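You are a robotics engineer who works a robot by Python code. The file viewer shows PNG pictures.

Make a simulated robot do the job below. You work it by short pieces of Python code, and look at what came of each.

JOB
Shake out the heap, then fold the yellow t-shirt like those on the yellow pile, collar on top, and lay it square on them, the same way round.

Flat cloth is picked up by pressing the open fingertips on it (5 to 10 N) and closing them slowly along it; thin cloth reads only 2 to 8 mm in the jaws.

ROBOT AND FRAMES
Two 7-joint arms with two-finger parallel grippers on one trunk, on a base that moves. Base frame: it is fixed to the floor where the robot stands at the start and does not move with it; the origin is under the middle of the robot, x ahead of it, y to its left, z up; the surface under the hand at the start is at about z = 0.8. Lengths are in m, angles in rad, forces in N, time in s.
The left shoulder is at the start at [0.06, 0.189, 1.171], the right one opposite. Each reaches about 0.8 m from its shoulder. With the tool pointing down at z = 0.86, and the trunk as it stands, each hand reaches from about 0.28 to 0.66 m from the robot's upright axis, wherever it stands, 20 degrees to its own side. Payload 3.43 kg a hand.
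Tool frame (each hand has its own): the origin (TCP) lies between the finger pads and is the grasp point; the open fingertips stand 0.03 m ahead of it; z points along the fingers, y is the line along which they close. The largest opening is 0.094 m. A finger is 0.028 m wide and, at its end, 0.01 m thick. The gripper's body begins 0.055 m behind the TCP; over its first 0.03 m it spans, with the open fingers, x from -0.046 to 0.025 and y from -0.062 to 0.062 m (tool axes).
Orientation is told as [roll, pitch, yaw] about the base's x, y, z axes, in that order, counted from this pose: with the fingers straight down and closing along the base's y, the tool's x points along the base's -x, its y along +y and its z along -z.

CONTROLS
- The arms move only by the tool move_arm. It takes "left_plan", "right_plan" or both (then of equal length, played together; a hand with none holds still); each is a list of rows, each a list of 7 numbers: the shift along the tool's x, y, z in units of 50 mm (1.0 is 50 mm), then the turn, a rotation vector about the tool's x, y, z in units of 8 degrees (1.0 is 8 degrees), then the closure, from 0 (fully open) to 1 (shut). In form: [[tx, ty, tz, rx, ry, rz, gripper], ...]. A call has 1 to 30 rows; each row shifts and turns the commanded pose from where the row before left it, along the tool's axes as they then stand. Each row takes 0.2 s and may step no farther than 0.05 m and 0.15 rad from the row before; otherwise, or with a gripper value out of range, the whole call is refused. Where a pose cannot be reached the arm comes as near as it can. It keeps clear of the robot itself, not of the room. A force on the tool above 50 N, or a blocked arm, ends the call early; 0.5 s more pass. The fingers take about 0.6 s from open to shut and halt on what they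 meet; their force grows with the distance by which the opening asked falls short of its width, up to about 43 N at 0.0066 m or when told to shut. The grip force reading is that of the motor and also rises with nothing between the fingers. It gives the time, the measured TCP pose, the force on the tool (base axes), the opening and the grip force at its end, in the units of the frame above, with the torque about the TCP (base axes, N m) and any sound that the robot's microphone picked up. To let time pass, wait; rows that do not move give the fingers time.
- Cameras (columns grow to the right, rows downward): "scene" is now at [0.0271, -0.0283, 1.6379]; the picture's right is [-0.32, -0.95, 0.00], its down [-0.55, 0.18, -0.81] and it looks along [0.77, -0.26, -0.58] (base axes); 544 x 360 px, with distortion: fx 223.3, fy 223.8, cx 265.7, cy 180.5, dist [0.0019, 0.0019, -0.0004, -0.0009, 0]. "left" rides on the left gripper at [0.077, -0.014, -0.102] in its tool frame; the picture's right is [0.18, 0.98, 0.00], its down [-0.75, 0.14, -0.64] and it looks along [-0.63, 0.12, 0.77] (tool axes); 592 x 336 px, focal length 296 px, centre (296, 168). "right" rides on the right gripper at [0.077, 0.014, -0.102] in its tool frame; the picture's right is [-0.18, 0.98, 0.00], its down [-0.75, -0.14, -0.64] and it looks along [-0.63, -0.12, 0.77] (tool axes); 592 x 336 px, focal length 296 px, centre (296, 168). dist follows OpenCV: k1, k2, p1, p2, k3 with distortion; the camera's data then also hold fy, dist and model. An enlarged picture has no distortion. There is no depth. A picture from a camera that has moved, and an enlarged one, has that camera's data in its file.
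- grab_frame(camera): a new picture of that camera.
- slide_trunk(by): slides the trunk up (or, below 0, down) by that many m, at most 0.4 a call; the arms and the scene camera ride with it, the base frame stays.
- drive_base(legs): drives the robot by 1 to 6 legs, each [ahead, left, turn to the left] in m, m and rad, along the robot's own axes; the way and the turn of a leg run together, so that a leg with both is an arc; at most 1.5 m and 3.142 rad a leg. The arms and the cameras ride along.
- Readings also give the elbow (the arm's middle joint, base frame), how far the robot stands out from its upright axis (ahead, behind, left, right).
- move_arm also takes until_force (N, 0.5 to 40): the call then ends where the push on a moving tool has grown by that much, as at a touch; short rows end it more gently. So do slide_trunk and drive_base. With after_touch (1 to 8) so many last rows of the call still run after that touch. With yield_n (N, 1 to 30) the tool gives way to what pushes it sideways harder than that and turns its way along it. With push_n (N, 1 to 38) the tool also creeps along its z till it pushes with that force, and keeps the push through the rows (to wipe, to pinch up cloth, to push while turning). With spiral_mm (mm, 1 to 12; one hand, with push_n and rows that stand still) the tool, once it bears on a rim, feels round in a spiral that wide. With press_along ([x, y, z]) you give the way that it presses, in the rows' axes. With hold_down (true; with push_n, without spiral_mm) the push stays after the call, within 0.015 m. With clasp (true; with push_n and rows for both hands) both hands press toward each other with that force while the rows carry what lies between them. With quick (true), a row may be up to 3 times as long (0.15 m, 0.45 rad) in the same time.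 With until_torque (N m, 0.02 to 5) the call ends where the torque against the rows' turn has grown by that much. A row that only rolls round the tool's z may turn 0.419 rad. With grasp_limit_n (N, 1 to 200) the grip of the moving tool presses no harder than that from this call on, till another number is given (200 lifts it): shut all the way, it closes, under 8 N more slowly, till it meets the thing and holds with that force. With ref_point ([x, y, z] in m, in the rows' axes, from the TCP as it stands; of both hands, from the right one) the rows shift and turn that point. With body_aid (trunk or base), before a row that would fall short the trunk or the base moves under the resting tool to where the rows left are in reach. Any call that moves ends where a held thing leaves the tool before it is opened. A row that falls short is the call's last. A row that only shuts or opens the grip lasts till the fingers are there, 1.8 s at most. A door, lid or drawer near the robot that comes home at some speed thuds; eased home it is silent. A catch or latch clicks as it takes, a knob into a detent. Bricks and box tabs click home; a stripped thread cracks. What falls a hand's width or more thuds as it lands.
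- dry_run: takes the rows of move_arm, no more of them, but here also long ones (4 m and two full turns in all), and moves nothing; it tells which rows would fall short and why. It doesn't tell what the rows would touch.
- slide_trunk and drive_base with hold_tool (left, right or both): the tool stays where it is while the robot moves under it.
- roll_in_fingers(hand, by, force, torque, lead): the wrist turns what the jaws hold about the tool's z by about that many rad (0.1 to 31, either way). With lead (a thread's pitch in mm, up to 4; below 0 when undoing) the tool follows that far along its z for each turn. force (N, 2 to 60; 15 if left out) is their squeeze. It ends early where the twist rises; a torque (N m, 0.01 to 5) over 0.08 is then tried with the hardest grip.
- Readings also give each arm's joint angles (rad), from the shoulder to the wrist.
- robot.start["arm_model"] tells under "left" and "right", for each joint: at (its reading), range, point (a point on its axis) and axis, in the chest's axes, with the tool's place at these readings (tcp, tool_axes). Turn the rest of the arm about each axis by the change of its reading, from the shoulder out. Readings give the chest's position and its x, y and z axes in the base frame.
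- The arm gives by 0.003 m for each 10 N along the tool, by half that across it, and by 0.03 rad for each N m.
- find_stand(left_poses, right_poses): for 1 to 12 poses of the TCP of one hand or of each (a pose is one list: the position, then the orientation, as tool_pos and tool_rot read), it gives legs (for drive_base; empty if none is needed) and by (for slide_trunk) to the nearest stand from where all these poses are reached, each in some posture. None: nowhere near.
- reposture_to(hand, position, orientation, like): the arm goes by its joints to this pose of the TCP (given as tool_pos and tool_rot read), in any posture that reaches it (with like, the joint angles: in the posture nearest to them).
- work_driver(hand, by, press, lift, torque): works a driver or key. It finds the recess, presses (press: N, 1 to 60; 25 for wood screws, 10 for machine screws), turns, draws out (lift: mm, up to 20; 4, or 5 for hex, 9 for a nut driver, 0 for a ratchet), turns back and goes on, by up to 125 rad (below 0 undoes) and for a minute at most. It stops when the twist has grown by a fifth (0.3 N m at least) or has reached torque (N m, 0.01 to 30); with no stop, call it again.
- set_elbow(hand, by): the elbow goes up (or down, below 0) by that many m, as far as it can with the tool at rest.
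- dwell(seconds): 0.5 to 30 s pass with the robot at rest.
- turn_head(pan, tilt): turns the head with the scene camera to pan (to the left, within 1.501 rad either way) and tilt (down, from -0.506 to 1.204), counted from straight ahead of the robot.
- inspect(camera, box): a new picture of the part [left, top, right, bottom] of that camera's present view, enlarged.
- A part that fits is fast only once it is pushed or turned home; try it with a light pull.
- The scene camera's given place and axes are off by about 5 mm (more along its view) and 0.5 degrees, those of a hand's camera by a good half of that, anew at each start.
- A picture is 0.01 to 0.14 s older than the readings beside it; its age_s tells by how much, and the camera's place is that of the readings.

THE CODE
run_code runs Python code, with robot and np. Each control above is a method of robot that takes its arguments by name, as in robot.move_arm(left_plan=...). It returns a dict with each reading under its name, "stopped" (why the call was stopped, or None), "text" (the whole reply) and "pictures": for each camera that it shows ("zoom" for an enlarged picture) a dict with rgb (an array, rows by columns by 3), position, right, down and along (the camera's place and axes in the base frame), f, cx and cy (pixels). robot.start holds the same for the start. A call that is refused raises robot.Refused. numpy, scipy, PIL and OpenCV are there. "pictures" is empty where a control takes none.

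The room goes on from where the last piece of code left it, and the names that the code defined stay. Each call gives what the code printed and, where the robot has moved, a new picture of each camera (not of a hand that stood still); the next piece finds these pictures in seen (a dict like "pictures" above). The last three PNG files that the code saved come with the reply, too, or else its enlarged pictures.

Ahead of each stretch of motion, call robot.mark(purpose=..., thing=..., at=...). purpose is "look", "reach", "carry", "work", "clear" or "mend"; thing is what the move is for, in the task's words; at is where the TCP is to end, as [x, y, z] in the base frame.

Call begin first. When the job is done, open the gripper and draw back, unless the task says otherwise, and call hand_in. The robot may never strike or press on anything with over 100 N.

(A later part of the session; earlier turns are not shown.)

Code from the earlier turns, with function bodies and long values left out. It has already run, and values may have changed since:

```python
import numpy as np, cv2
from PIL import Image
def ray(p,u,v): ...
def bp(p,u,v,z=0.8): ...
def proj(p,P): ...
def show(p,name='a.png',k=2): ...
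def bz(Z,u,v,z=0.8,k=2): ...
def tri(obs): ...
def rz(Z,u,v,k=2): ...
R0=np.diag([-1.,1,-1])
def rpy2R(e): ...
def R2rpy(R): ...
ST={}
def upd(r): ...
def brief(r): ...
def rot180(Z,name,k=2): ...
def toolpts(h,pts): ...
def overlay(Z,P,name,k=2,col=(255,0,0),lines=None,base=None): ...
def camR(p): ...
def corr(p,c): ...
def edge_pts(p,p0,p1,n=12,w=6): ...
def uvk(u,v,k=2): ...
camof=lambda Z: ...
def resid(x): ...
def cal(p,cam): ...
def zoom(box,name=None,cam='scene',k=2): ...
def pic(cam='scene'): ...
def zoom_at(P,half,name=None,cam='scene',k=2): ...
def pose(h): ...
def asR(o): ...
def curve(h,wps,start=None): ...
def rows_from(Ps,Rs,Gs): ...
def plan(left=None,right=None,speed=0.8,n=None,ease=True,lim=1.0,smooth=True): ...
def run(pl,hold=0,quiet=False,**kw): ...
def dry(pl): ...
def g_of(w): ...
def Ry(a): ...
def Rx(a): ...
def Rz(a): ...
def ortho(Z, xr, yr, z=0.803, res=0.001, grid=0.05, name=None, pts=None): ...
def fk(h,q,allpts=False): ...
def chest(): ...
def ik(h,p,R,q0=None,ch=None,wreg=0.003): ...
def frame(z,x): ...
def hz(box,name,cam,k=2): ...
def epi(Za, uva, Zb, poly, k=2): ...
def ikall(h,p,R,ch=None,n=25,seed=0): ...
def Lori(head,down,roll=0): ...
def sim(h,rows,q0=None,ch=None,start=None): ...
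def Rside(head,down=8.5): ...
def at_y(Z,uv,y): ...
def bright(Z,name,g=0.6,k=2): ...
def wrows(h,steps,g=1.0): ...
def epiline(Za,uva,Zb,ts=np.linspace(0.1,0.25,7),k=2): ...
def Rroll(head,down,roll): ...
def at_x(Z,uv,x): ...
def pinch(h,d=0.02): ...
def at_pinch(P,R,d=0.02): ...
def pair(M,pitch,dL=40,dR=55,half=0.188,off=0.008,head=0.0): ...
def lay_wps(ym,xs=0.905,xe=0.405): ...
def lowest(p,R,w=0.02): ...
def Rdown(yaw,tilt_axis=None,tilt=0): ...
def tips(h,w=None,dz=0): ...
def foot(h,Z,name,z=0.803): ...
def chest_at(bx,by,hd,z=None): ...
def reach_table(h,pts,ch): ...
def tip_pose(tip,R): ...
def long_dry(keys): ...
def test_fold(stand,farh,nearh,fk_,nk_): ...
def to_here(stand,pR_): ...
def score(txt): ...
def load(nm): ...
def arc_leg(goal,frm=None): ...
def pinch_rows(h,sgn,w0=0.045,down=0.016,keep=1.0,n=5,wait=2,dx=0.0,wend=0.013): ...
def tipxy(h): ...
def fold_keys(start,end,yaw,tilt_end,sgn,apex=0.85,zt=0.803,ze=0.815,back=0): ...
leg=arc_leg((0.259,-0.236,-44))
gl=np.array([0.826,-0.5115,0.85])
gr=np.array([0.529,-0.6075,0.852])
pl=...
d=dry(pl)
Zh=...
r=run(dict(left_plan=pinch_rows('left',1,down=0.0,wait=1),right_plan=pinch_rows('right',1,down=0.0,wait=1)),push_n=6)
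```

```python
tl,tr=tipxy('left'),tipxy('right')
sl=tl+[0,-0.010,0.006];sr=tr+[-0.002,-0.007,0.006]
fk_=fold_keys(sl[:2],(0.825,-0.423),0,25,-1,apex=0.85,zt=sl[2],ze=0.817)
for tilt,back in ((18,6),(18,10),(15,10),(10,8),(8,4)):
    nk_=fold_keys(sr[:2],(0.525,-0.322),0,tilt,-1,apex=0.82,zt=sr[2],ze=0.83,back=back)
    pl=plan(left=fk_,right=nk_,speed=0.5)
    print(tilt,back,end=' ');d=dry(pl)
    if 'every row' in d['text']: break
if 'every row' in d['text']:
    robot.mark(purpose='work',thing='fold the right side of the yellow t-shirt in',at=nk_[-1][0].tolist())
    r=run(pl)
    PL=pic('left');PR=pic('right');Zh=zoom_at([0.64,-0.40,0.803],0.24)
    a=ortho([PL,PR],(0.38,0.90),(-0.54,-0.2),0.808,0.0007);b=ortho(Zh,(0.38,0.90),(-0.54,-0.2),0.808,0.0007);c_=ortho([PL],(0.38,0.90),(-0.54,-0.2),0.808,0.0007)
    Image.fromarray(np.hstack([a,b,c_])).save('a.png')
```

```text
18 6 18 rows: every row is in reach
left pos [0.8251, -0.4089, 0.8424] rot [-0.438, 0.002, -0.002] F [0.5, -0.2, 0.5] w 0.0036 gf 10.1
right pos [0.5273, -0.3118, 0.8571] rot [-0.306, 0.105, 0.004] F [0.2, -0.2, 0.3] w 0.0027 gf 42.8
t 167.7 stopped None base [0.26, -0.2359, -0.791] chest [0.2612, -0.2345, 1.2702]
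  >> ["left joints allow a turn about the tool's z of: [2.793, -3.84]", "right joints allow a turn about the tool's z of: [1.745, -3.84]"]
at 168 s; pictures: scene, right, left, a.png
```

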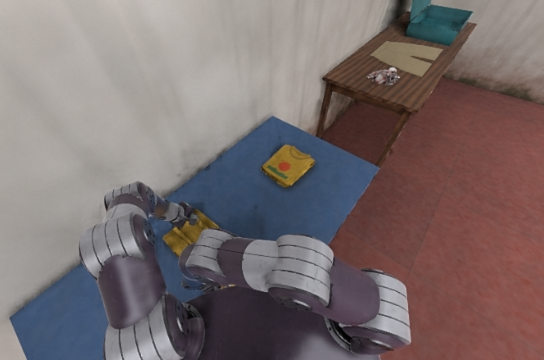

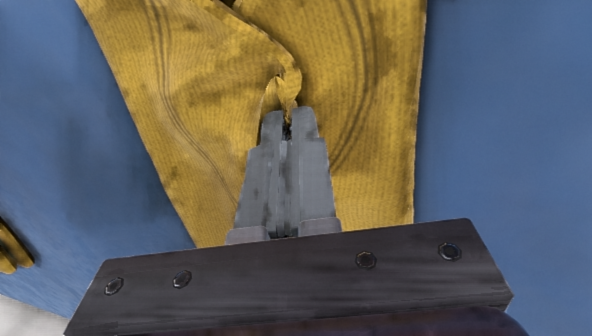

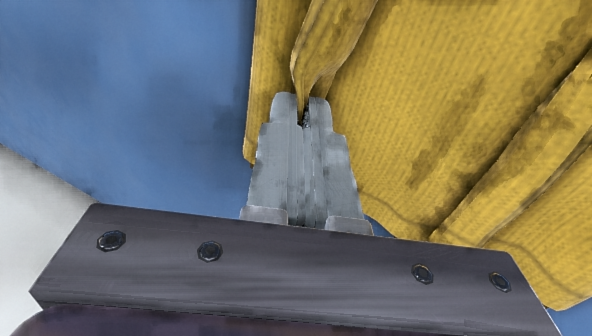

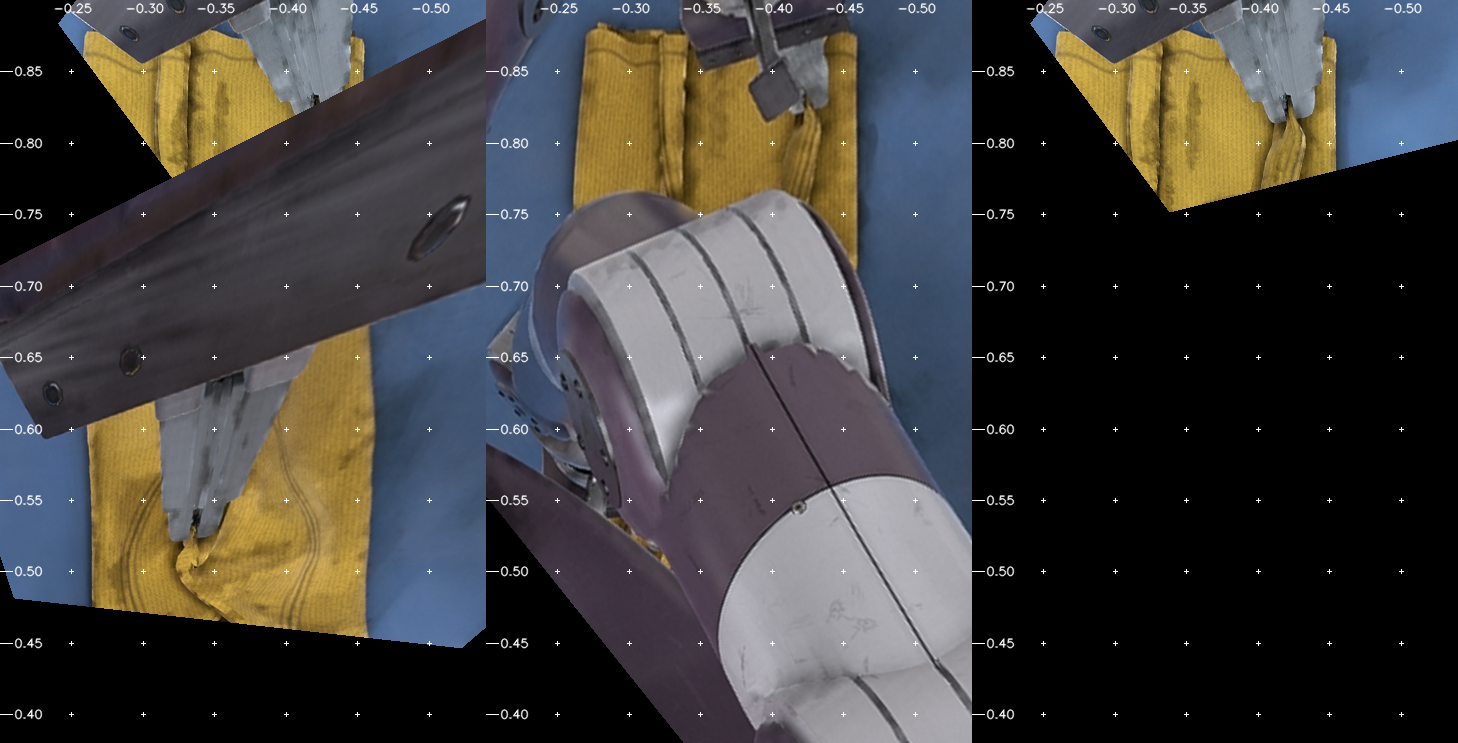

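```python
Zpile=zoom_at([0.69,-0.94,0.83],0.13,'c.png')
pL,RL=pose('left');pR,RR_=pose('right');g=g_of(0.024)
robot.mark(purpose='clear',thing='let go of the folded right side',at=[0.58,-0.50,0.96])
def first_rows(h,dw,g):
    return [list(map(float,pose(h)[1].T@np.array(dw)/0.05*f))+[0,0,0,g] for f in (0.3,0.7)]
d0=np.array([0,0.006,0.003])
wl=[(pL+d0+[0,0.012,0.035],None,g),([0.80,-0.30,0.96],Rdown(-10),g_of(0.045))]
wr=[(pR+d0+[0.008,0.004,0.04],Ry(np.radians(7))@Rx(np.radians(-8))@R0,g),([0.58,-0.50,0.96],Rdown(-20),g_of(0.045))]
d=dry(plan(left=wl,right=wr,speed=0.7))
if 'every row' in d['text']:
    r=run(dict(left_plan=first_rows('left',d0,g),right_plan=first_rows('right',d0,g)),quiet=True)
    r=run(plan(left=wl,right=wr,speed=0.6))
    Zh=zoom_at([0.64,-0.37,0.803],0.24,'b.png')
    ortho(Zh,(0.34,0.92),(-0.60,-0.15),0.808,0.0007,name='a.png');
```

```text
10 rows: every row is in reach
  >> ["left joints allow a turn about the tool's z of: [2.793, -3.84]", "right joints allow a turn about the tool's z of: [0.349, -3.84]"]
left pos [0.8, -0.2992, 0.9606] rot [0.002, 0.0, -0.169] F [-0.1, -0.4, 0.1] w 0.0462 gf 0.0
right pos [0.5794, -0.4999, 0.9607] rot [-0.005, 0.0, -0.349] F [0.6, 0.2, 0.2] w 0.0437 gf 0.2
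t 171.7 stopped None base [0.26, -0.2359, -0.791] chest [0.2613, -0.2349, 1.2702]
  >> ["left joints allow a turn about the tool's z of: [3.142, -2.618]", "right joints allow a turn about the tool's z of: [2.793, -3.142]"]
at 172 s; pictures: scene, right, left, c.png, b.png, a.png
```

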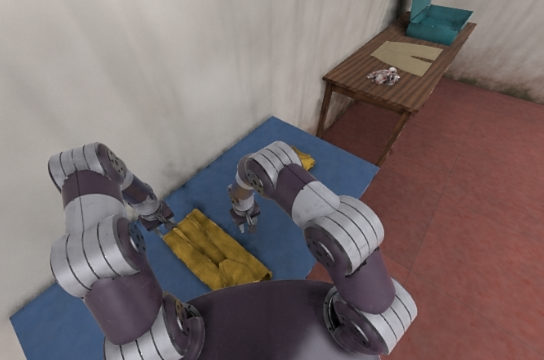

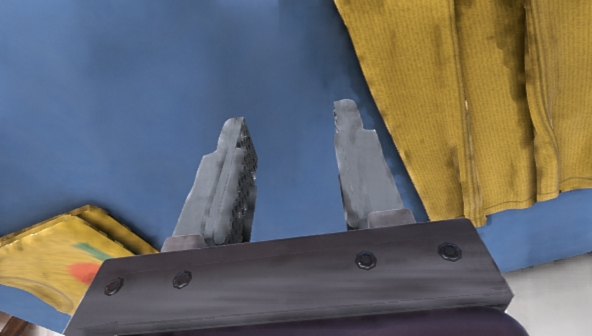

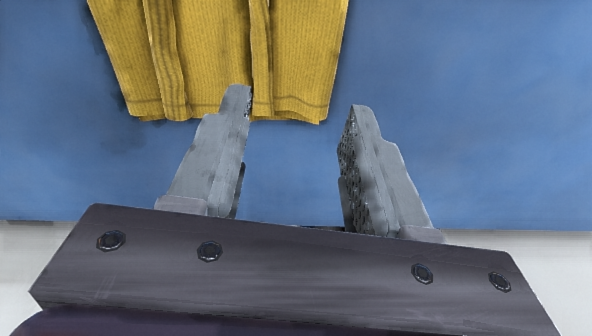

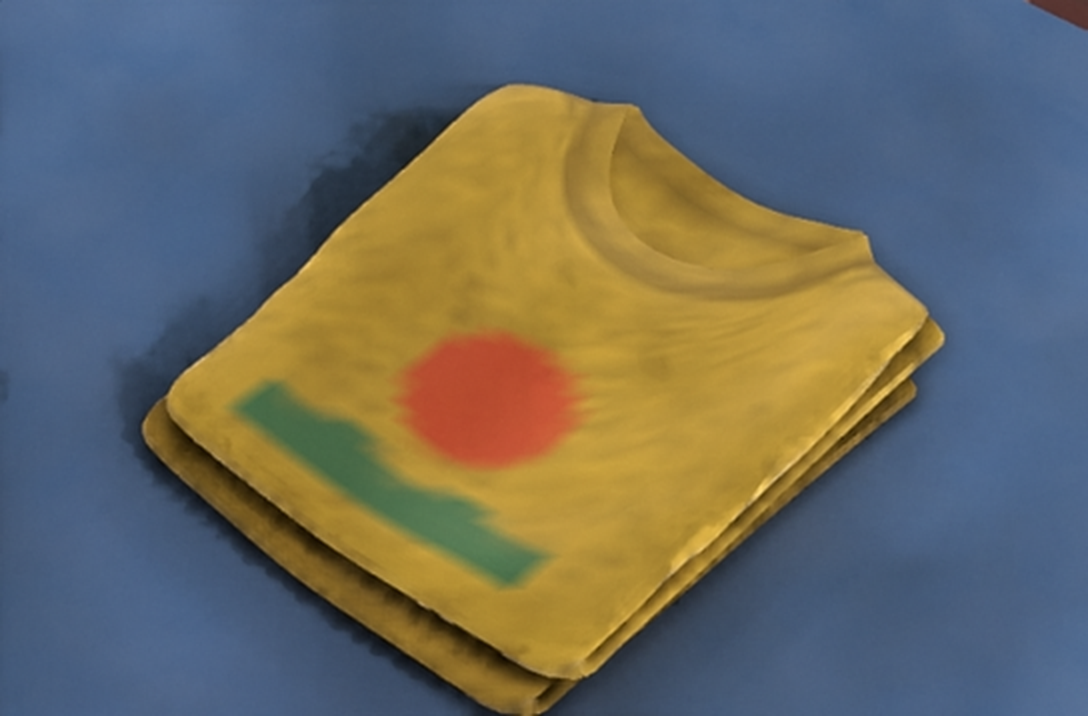

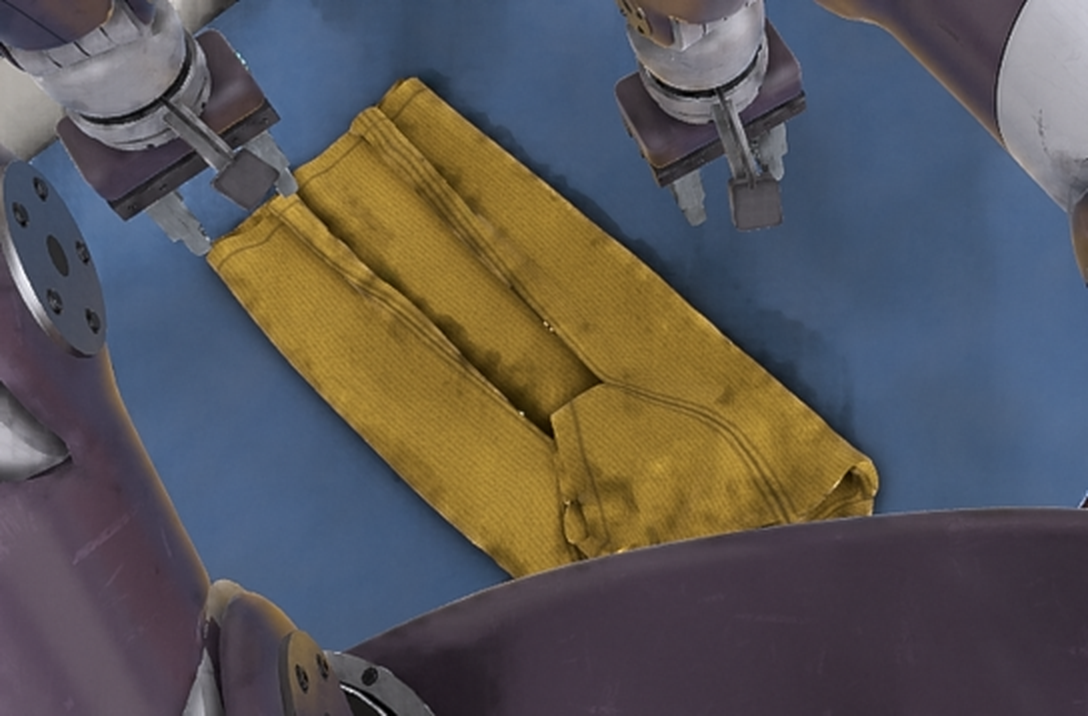

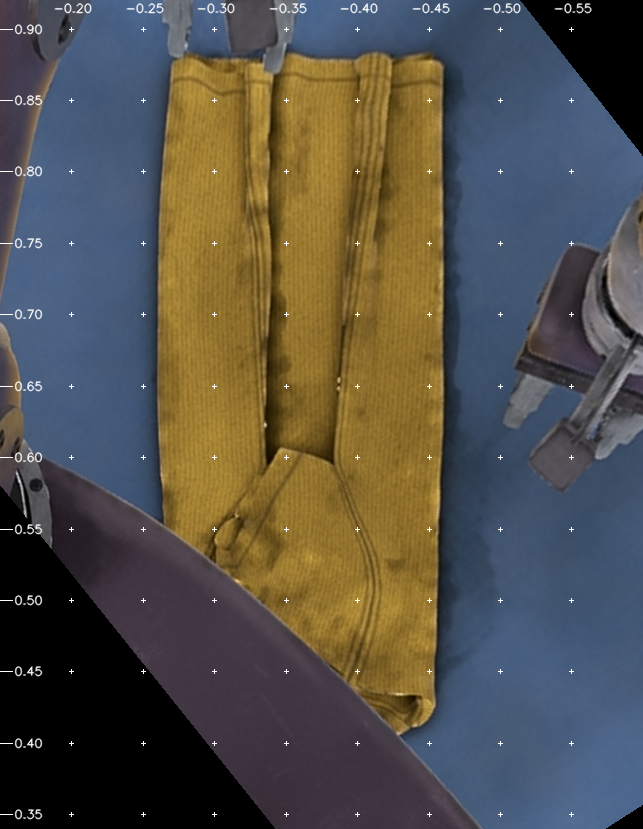

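```python
robot.mark(purpose='reach',thing='hem of the folded strip',at=[0.866,-0.297,0.835])
r=upd(robot.drive_base(legs=[arc_leg((0.315,-0.365,0))]));brief(r)
gl=np.array([0.871,-0.297,0.853]);gr=np.array([0.871,-0.434,0.853])
pl=plan(left=[([0.84,-0.245,0.91],Rdown(-70)),(gl,Rdown(-90))],right=[([0.835,-0.425,0.91],Rdown(75)),(gr,Rdown(90))],speed=0.95)
d=dry(pl)
if 'every row' in d['text']:
    r=run(pl);print(r['left_joint angles'],r['right_joint angles'])
    Zl=zoom([150,0,450,200],None,'left');Zr=zoom([150,0,450,200],None,'right')
    foot('left',Zl,'a.png',0.806);foot('right',Zr,'b.png',0.806)
```

```text
left pos [0.7366, -0.0176, 0.9607] rot [0.002, 0.0, 0.635] F [0.2, -0.4, 0.2] w 0.0462 gf 0.0
right pos [0.7273, -0.3152, 0.9607] rot [-0.007, -0.001, 0.455] F [0.6, 0.3, 0.1] w 0.0437 gf 0.0
t 174.3 stopped None base [0.3172, -0.362, 0.019] chest [0.3164, -0.3613, 1.2702]
17 rows: every row is in reach
left pos [0.8719, -0.2971, 0.8527] rot [0.0, -0.003, -1.572] F [0.3, -0.4, 0.4] w 0.0462 gf 0.1
right pos [0.8716, -0.4341, 0.8531] rot [-0.002, 0.0, 1.565] F [0.5, 0.1, 0.1] w 0.0437 gf 0.1
t 178.8 stopped None base [0.3171, -0.362, 0.019] chest [0.3183, -0.3626, 1.2704]
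  >> ["left joints allow a turn about the tool's z of: [1.571, -4.189]", "right joints allow a turn about the tool's z of: [4.189, -1.571]"]
[-0.26, 1.442, 0.197, 0.81, 0.003, 0.689, -1.332] [-0.216, 1.36, 0.339, 0.768, -0.002, 0.672, -1.332]
at 179 s; pictures: scene, right, left, a.png, b.png
```

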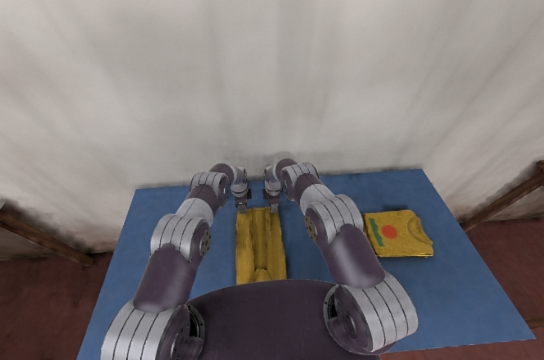

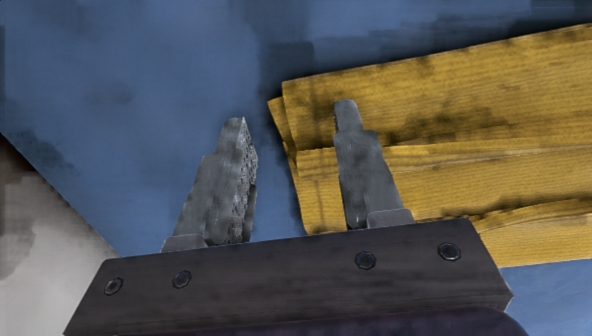

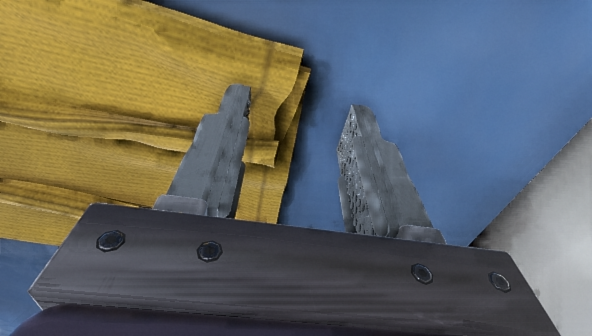

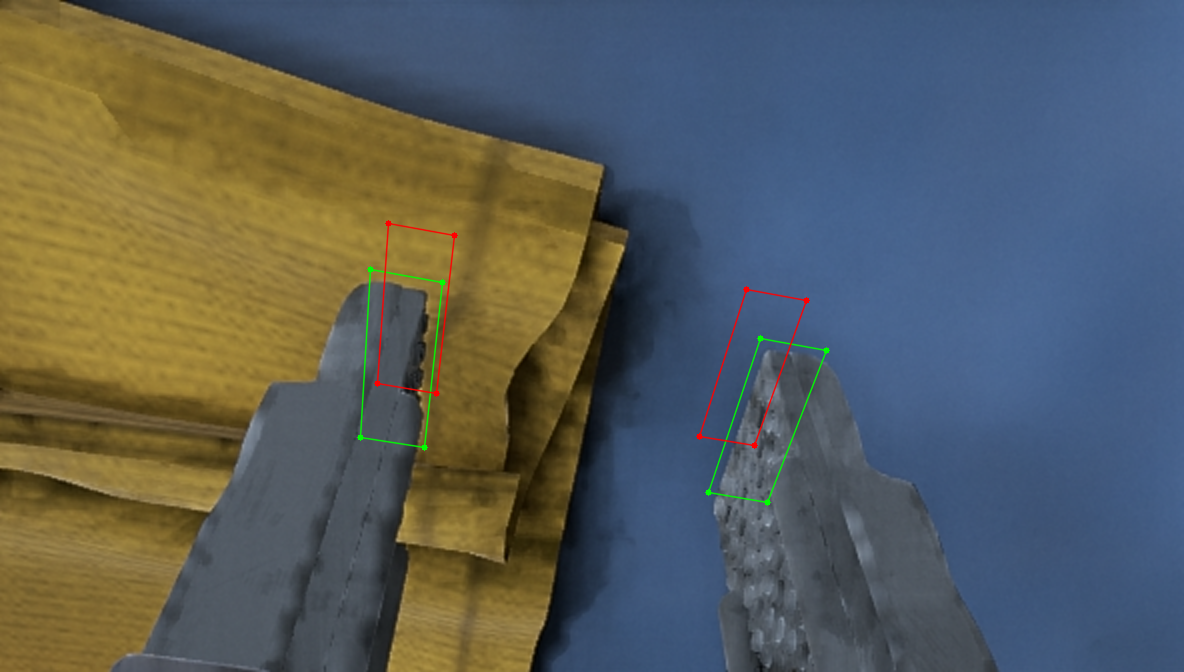

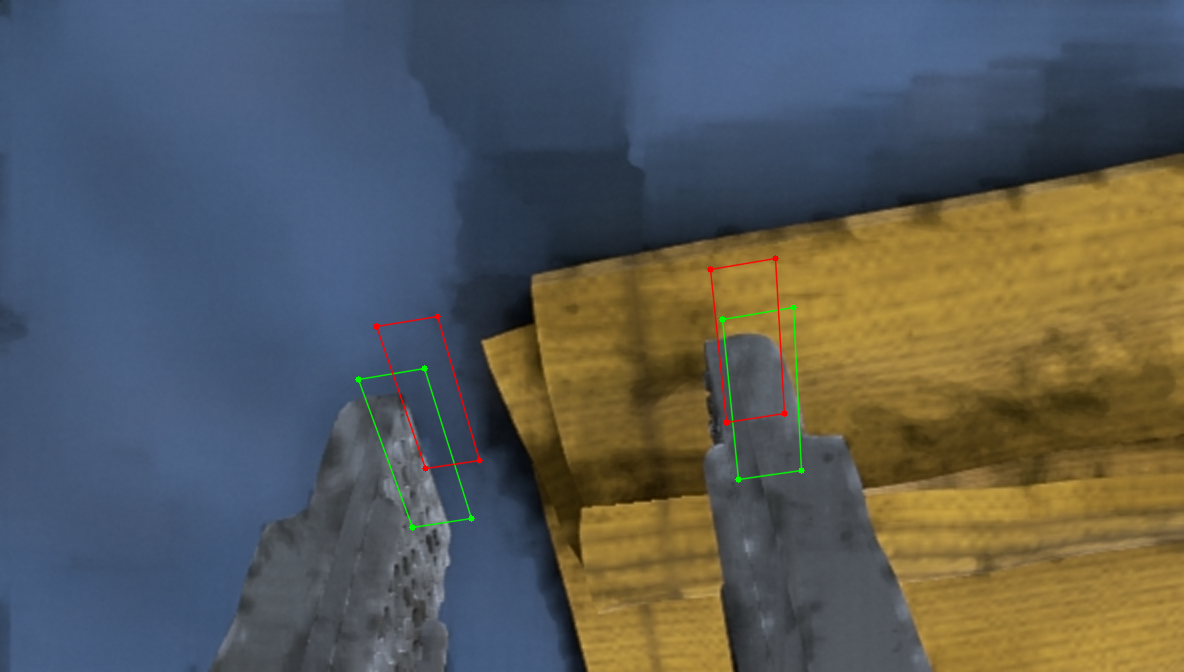

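```python
Tb=Ry(np.radians(6))
el=tip_pose([0.864,-0.297,0.810],Tb@Rdown(-90));er=tip_pose([0.871,-0.433,0.812],Tb@Rdown(90))
r=run(plan(left=[el],right=[er],n=2),quiet=True)
r=run(dict(left_plan=pinch_rows('left',-1,w0=0.046,down=0.0,wait=2,wend=0.015),right_plan=pinch_rows('right',1,w0=0.044,down=0.0,wait=2,wend=0.015)),push_n=6)
Zl=zoom([170,0,430,190],'a.png','left');Zr=zoom([170,0,430,190],'b.png','right')
```

```text
>> ["left joints allow a turn about the tool's z of: [1.571, -4.363]", "right joints allow a turn about the tool's z of: [4.363, -1.571]"]
left pos [0.8467, -0.297, 0.8309] rot [-0.105, 0.005, -1.571] F [1.2, -0.5, 3.9] w 0.0043 gf 42.7
right pos [0.8552, -0.4328, 0.8356] rot [0.104, -0.007, 1.574] F [0.9, 0.2, 6.2] w 0.0048 gf 42.7
t 182.3 stopped None base [0.3172, -0.3619, 0.019] chest [0.3174, -0.3624, 1.2703]
  >> ["left joints allow a turn about the tool's z of: [1.571, -4.363]", "right joints allow a turn about the tool's z of: [4.363, -1.571]"]
at 182 s; pictures: scene, right, left, a.png, b.png
```

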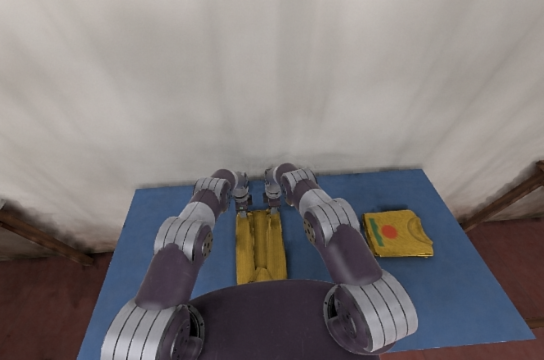

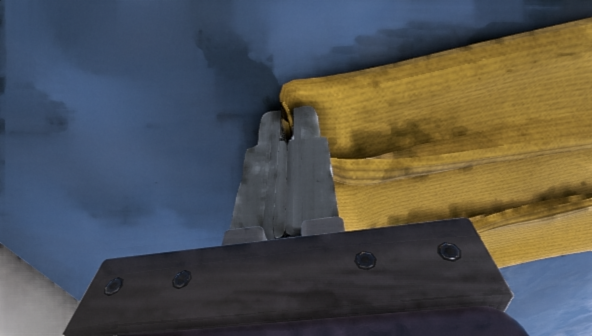

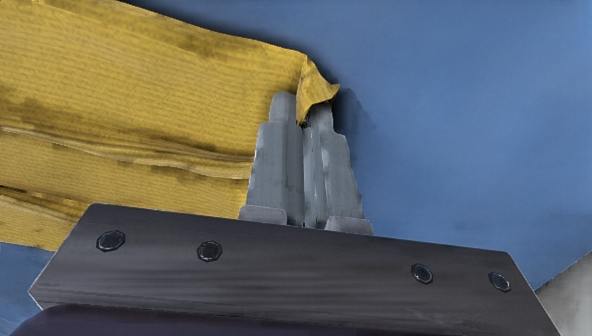

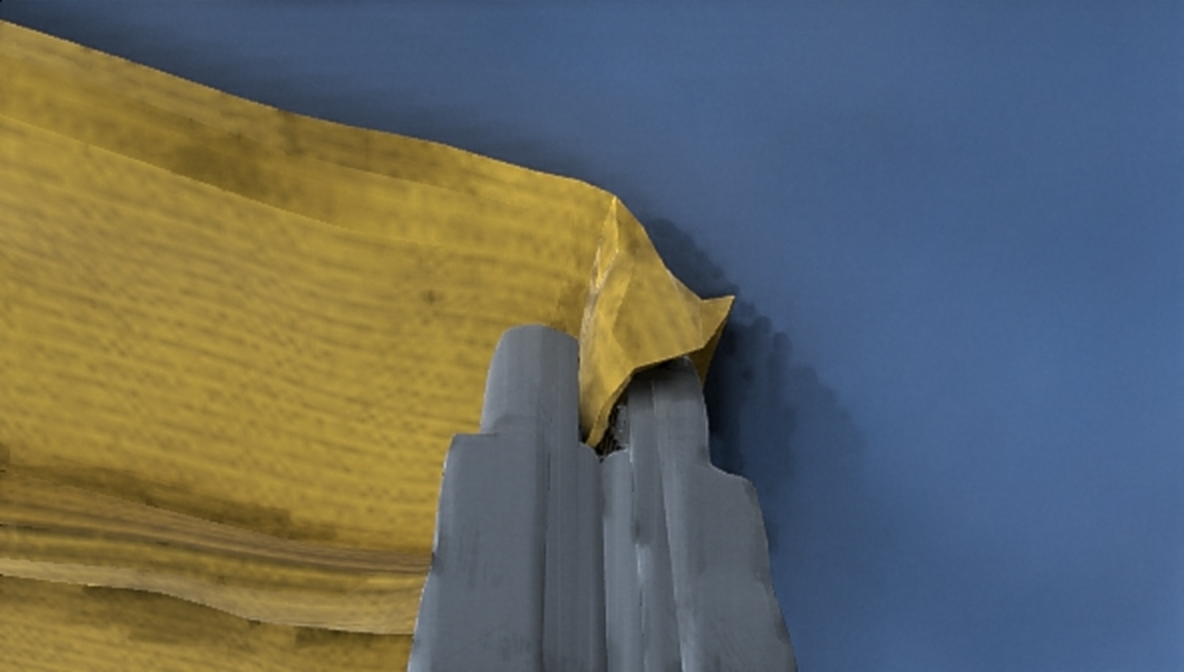

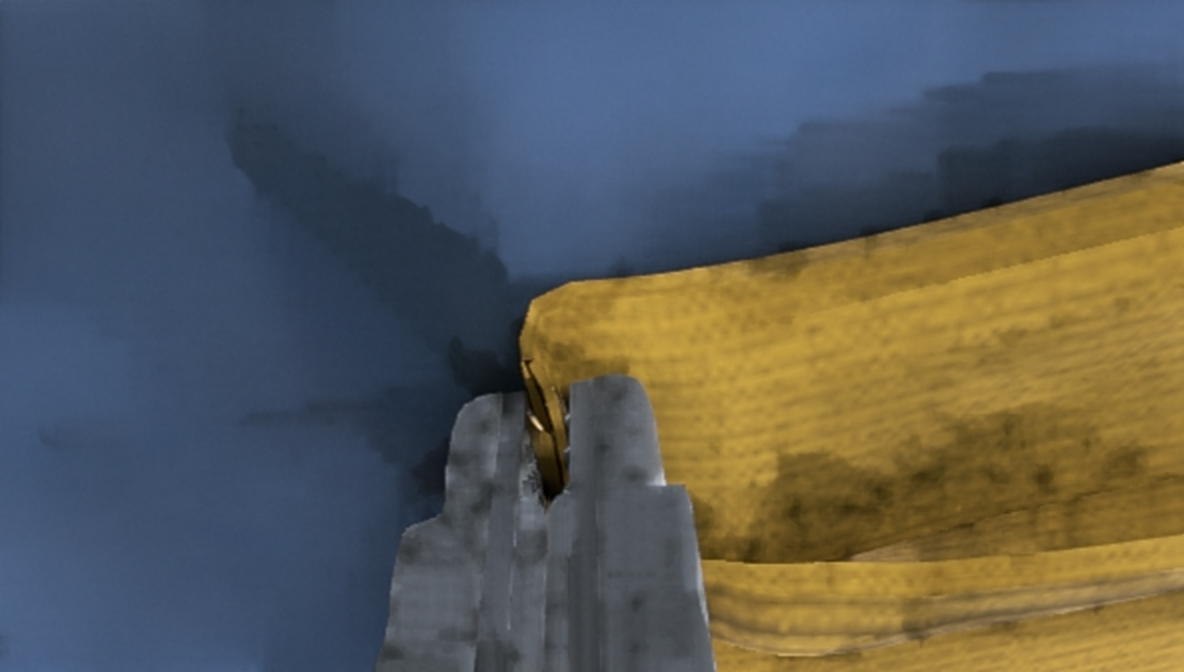

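```python
import inspect as _i
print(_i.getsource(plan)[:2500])
brief(ST)
print(ST['left_joint angles'],ST['right_joint angles'])
S=pic('scene');show(S,'s.png',2)
L=pic('left');Rr=pic('right')
Image.fromarray(np.vstack([L['rgb'],Rr['rgb']])).resize((1184,1344)).save('h.png')
show(Zpile,'pile.png',2)
```

```text
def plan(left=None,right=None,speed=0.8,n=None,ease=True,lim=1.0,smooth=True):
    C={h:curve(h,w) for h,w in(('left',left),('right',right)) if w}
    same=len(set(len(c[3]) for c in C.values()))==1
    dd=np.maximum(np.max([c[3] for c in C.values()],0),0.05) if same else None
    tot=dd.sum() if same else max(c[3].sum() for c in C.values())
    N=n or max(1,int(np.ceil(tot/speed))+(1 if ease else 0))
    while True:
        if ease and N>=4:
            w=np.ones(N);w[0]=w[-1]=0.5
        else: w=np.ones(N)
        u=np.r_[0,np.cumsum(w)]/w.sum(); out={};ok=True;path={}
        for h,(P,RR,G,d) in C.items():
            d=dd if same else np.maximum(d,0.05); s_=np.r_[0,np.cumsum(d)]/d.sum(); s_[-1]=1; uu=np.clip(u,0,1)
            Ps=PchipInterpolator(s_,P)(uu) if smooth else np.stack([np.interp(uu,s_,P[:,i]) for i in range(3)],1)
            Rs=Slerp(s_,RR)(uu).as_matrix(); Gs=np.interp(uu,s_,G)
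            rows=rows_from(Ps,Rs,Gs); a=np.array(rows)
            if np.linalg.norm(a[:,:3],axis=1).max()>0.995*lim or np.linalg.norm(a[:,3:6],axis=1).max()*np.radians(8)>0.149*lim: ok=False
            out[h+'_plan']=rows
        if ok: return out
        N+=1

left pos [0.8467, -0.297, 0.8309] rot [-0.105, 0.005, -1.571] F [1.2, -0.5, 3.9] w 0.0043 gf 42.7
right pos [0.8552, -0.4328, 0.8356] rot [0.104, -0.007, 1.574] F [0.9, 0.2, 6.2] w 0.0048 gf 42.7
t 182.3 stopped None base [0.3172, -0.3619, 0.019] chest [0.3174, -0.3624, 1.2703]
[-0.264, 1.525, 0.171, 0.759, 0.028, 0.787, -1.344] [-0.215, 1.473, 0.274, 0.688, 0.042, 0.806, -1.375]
at 182 s; pictures: s.png, h.png, pile.png
```

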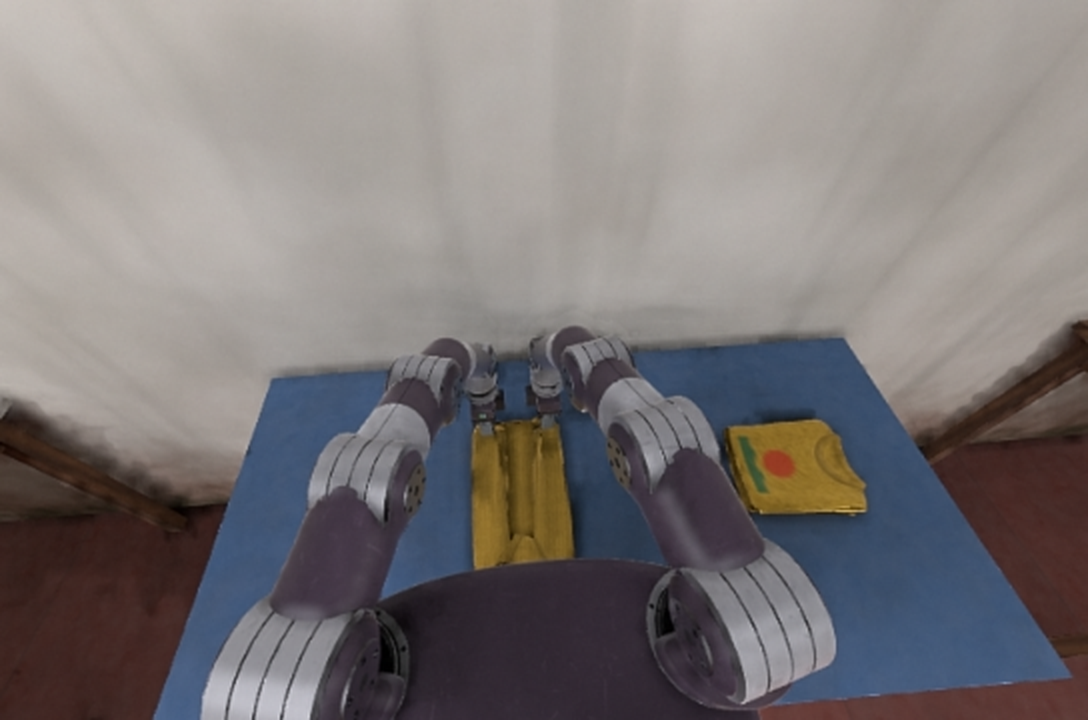

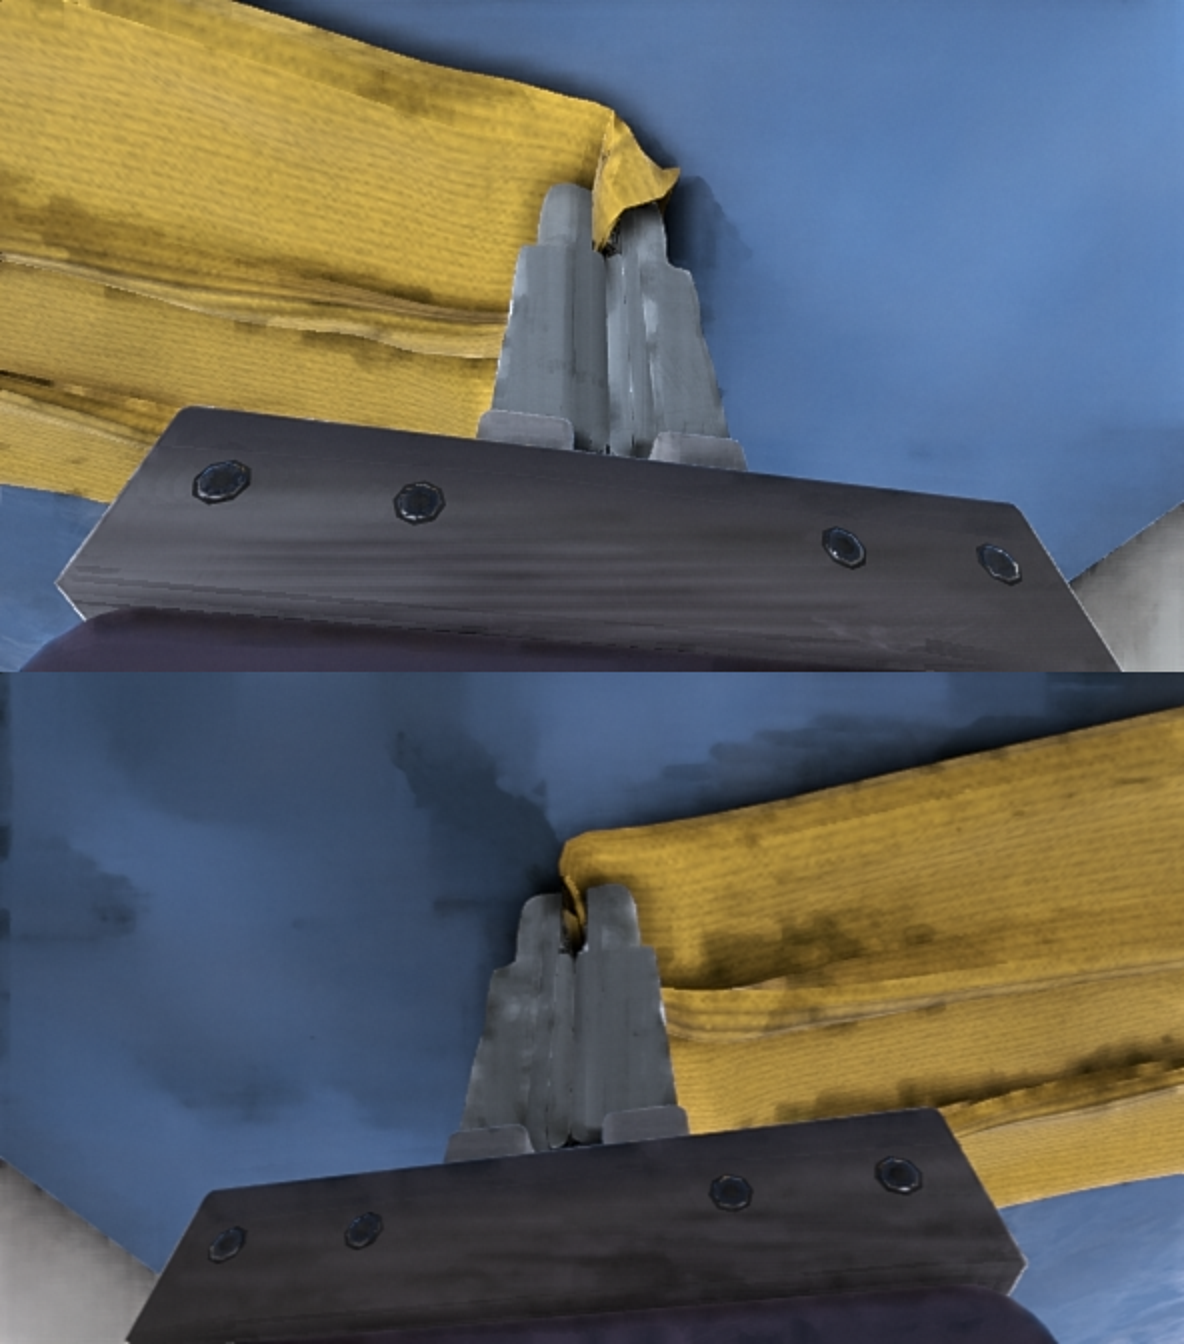

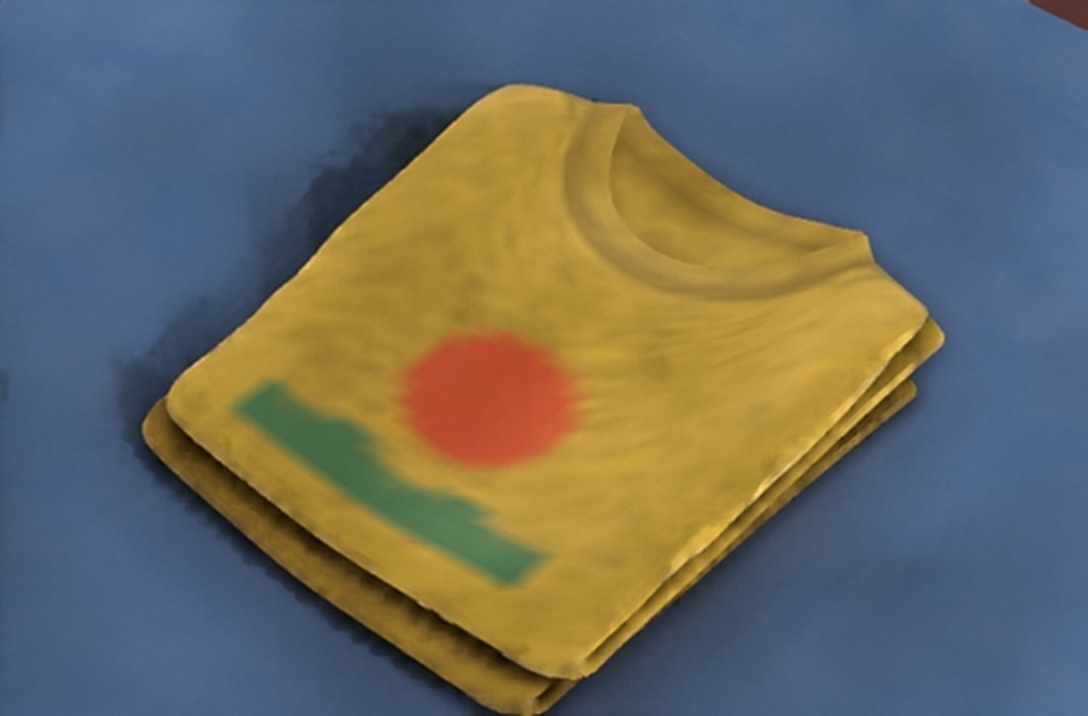

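```python
tl,tr=tipxy('left'),tipxy('right');print(tl,tr)
def Rp(h,pitch,yaw_off=0):
    return Rz(np.radians(yaw_off))@Ry(np.radians(-pitch))@Rdown(-90 if h=='left' else 90)
def kk(h,tip,pitch,g=1.0,yaw_off=0):
    p,R=tip_pose(tip,Rp(h,pitch,yaw_off));return (p,R,g)
yl,yr=tl[1],tr[1]
A={'left':[kk('left',[tl[0]-0.004,yl,0.83],6),kk('left',[tl[0]-0.035,yl,0.905],10),kk('left',[tl[0]-0.095,yl,0.965],16)],
   'right':[kk('right',[tr[0]-0.004,yr,0.834],6),kk('right',[tr[0]-0.035,yr,0.909],10),kk('right',[tr[0]-0.097,yr,0.969],16)]}
plA=plan(**A,speed=0.7);dry(plA)
for bx in (0.09,0.06,0.03):
  for pitch in (30,45,55):
    st=(bx,-0.366,1.1)
    ks={h:[to_here(st,k[:2]) for k in [kk(h,[0.53,y,0.965],16),kk(h,[0.47,y,0.92],(16+pitch)/2),kk(h,[0.432,y,0.83],pitch)]] for h,y in(('left',yl),('right',yr))}
    print(bx,pitch,score(long_dry(ks)))
```

```text
[ 0.8436 -0.2969  0.8011] [ 0.8521 -0.4326  0.8058]
8 rows: every row is in reach
0.09 30 OK
0.09 45 l 3: the arm would meet the other arm; short by 0.02 | r 3: the arm would meet the other arm; short by 0.029
0.09 55 l 3: joint 3, 6 at its end (1 is at the shoulder); short by 0.046 | r 3: the arm would meet the other arm; short by 0.057
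0.06 30 OK
0.06 45 OK
0.06 55 l 3: joint 3, 6 at its end (1 is at the shoulder); short by 0.029 | r 3: joint 3, 6 at its end (1 is at the shoulder); short by 0.03
0.03 30 OK
0.03 45 OK
0.03 55 l 3: joint 3, 6 at its end (1 is at the shoulder); short by 0.015 | r 3: joint 3, 6 at its end (1 is at the shoulder); short by 0.018
at 182 s; pictures: scene
```

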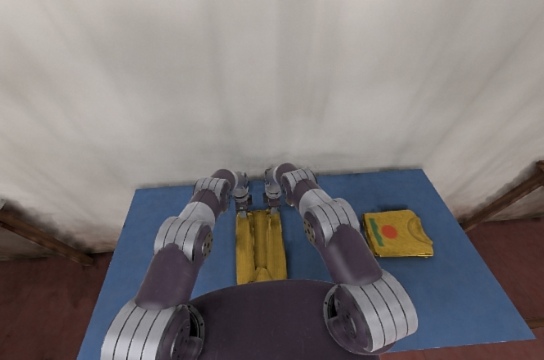

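```python
A={'left':[kk('left',[tl[0]-0.004,yl,0.83],-4),kk('left',[tl[0]-0.035,yl,0.905],5),kk('left',[tl[0]-0.092,yl,0.963],15)],
   'right':[kk('right',[tr[0]-0.004,yr,0.834],-4),kk('right',[tr[0]-0.035,yr,0.909],5),kk('right',[tr[0]-0.096,yr,0.968],15)]}
plA=plan(**A,speed=0.6);d=dry(plA)
if 'every row' in d['text']:
    robot.mark(purpose='work',thing='yellow t-shirt: fold the hem up to the collar',at=[0.43,-0.365,0.85])
    r=run(plA)
    Z=zoom_at([0.75,-0.365,0.88],0.22,'z.png')
```

```text
8 rows: every row is in reach
left pos [0.7422, -0.2959, 0.99] rot [0.26, -0.003, -1.576] F [0.7, -0.5, 0.3] w 0.0041 gf 43.3
right pos [0.7477, -0.4323, 0.9952] rot [-0.257, 0.009, 1.572] F [0.2, 0.0, 0.0] w 0.0045 gf 43.6
t 184.4 stopped None base [0.3171, -0.3619, 0.019] chest [0.3159, -0.3626, 1.2701]
  >> ["left joints allow a turn about the tool's z of: [4.189, -4.014]", "right joints allow a turn about the tool's z of: [4.014, -4.014]"]
at 185 s; pictures: scene, right, left, z.png
```

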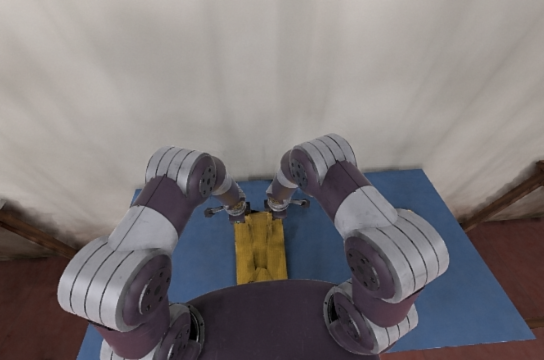

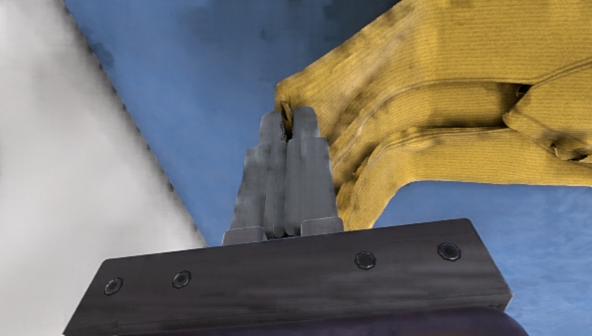

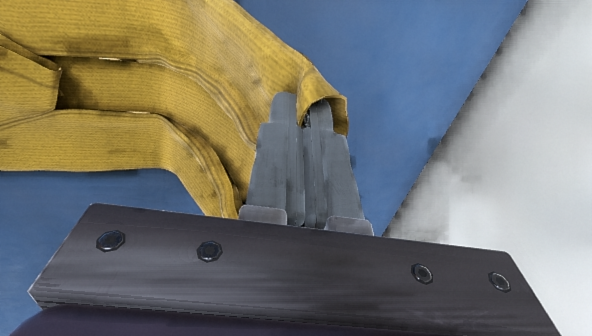

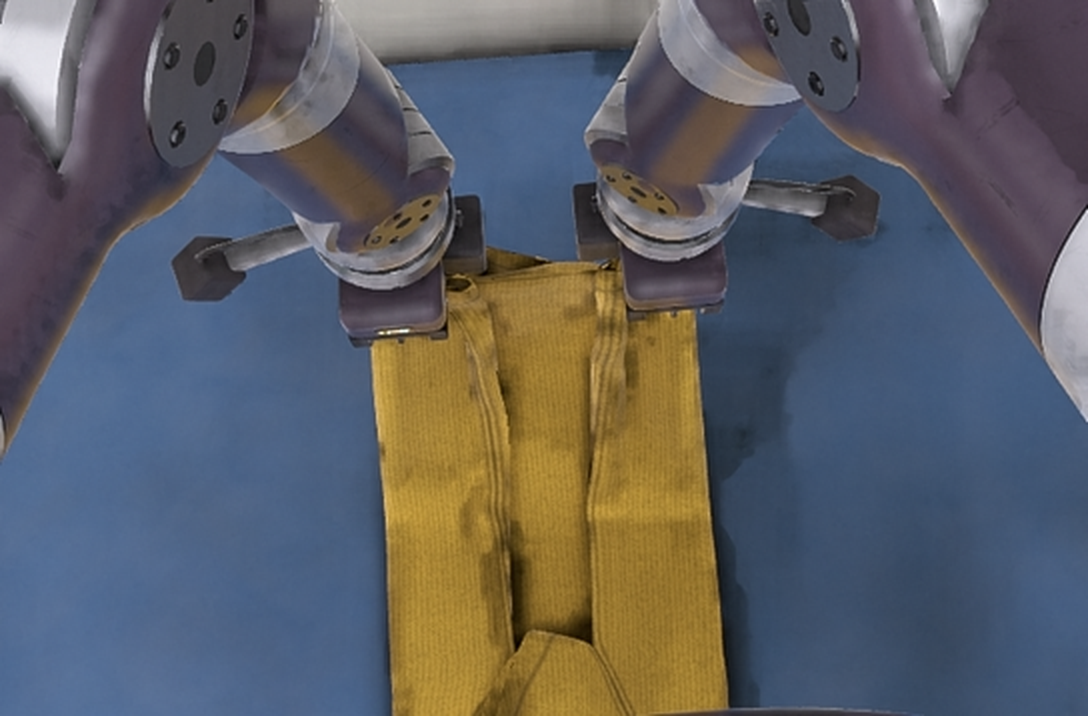

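```python
a=hz([220,30,420,143],'a.png','left');b=hz([200,50,400,163],'b.png','right');c=zoom_at([0.75,-0.34,0.96],0.05,'c.png')
```

```text
at 186 s; pictures: a.png, b.png, c.png
```

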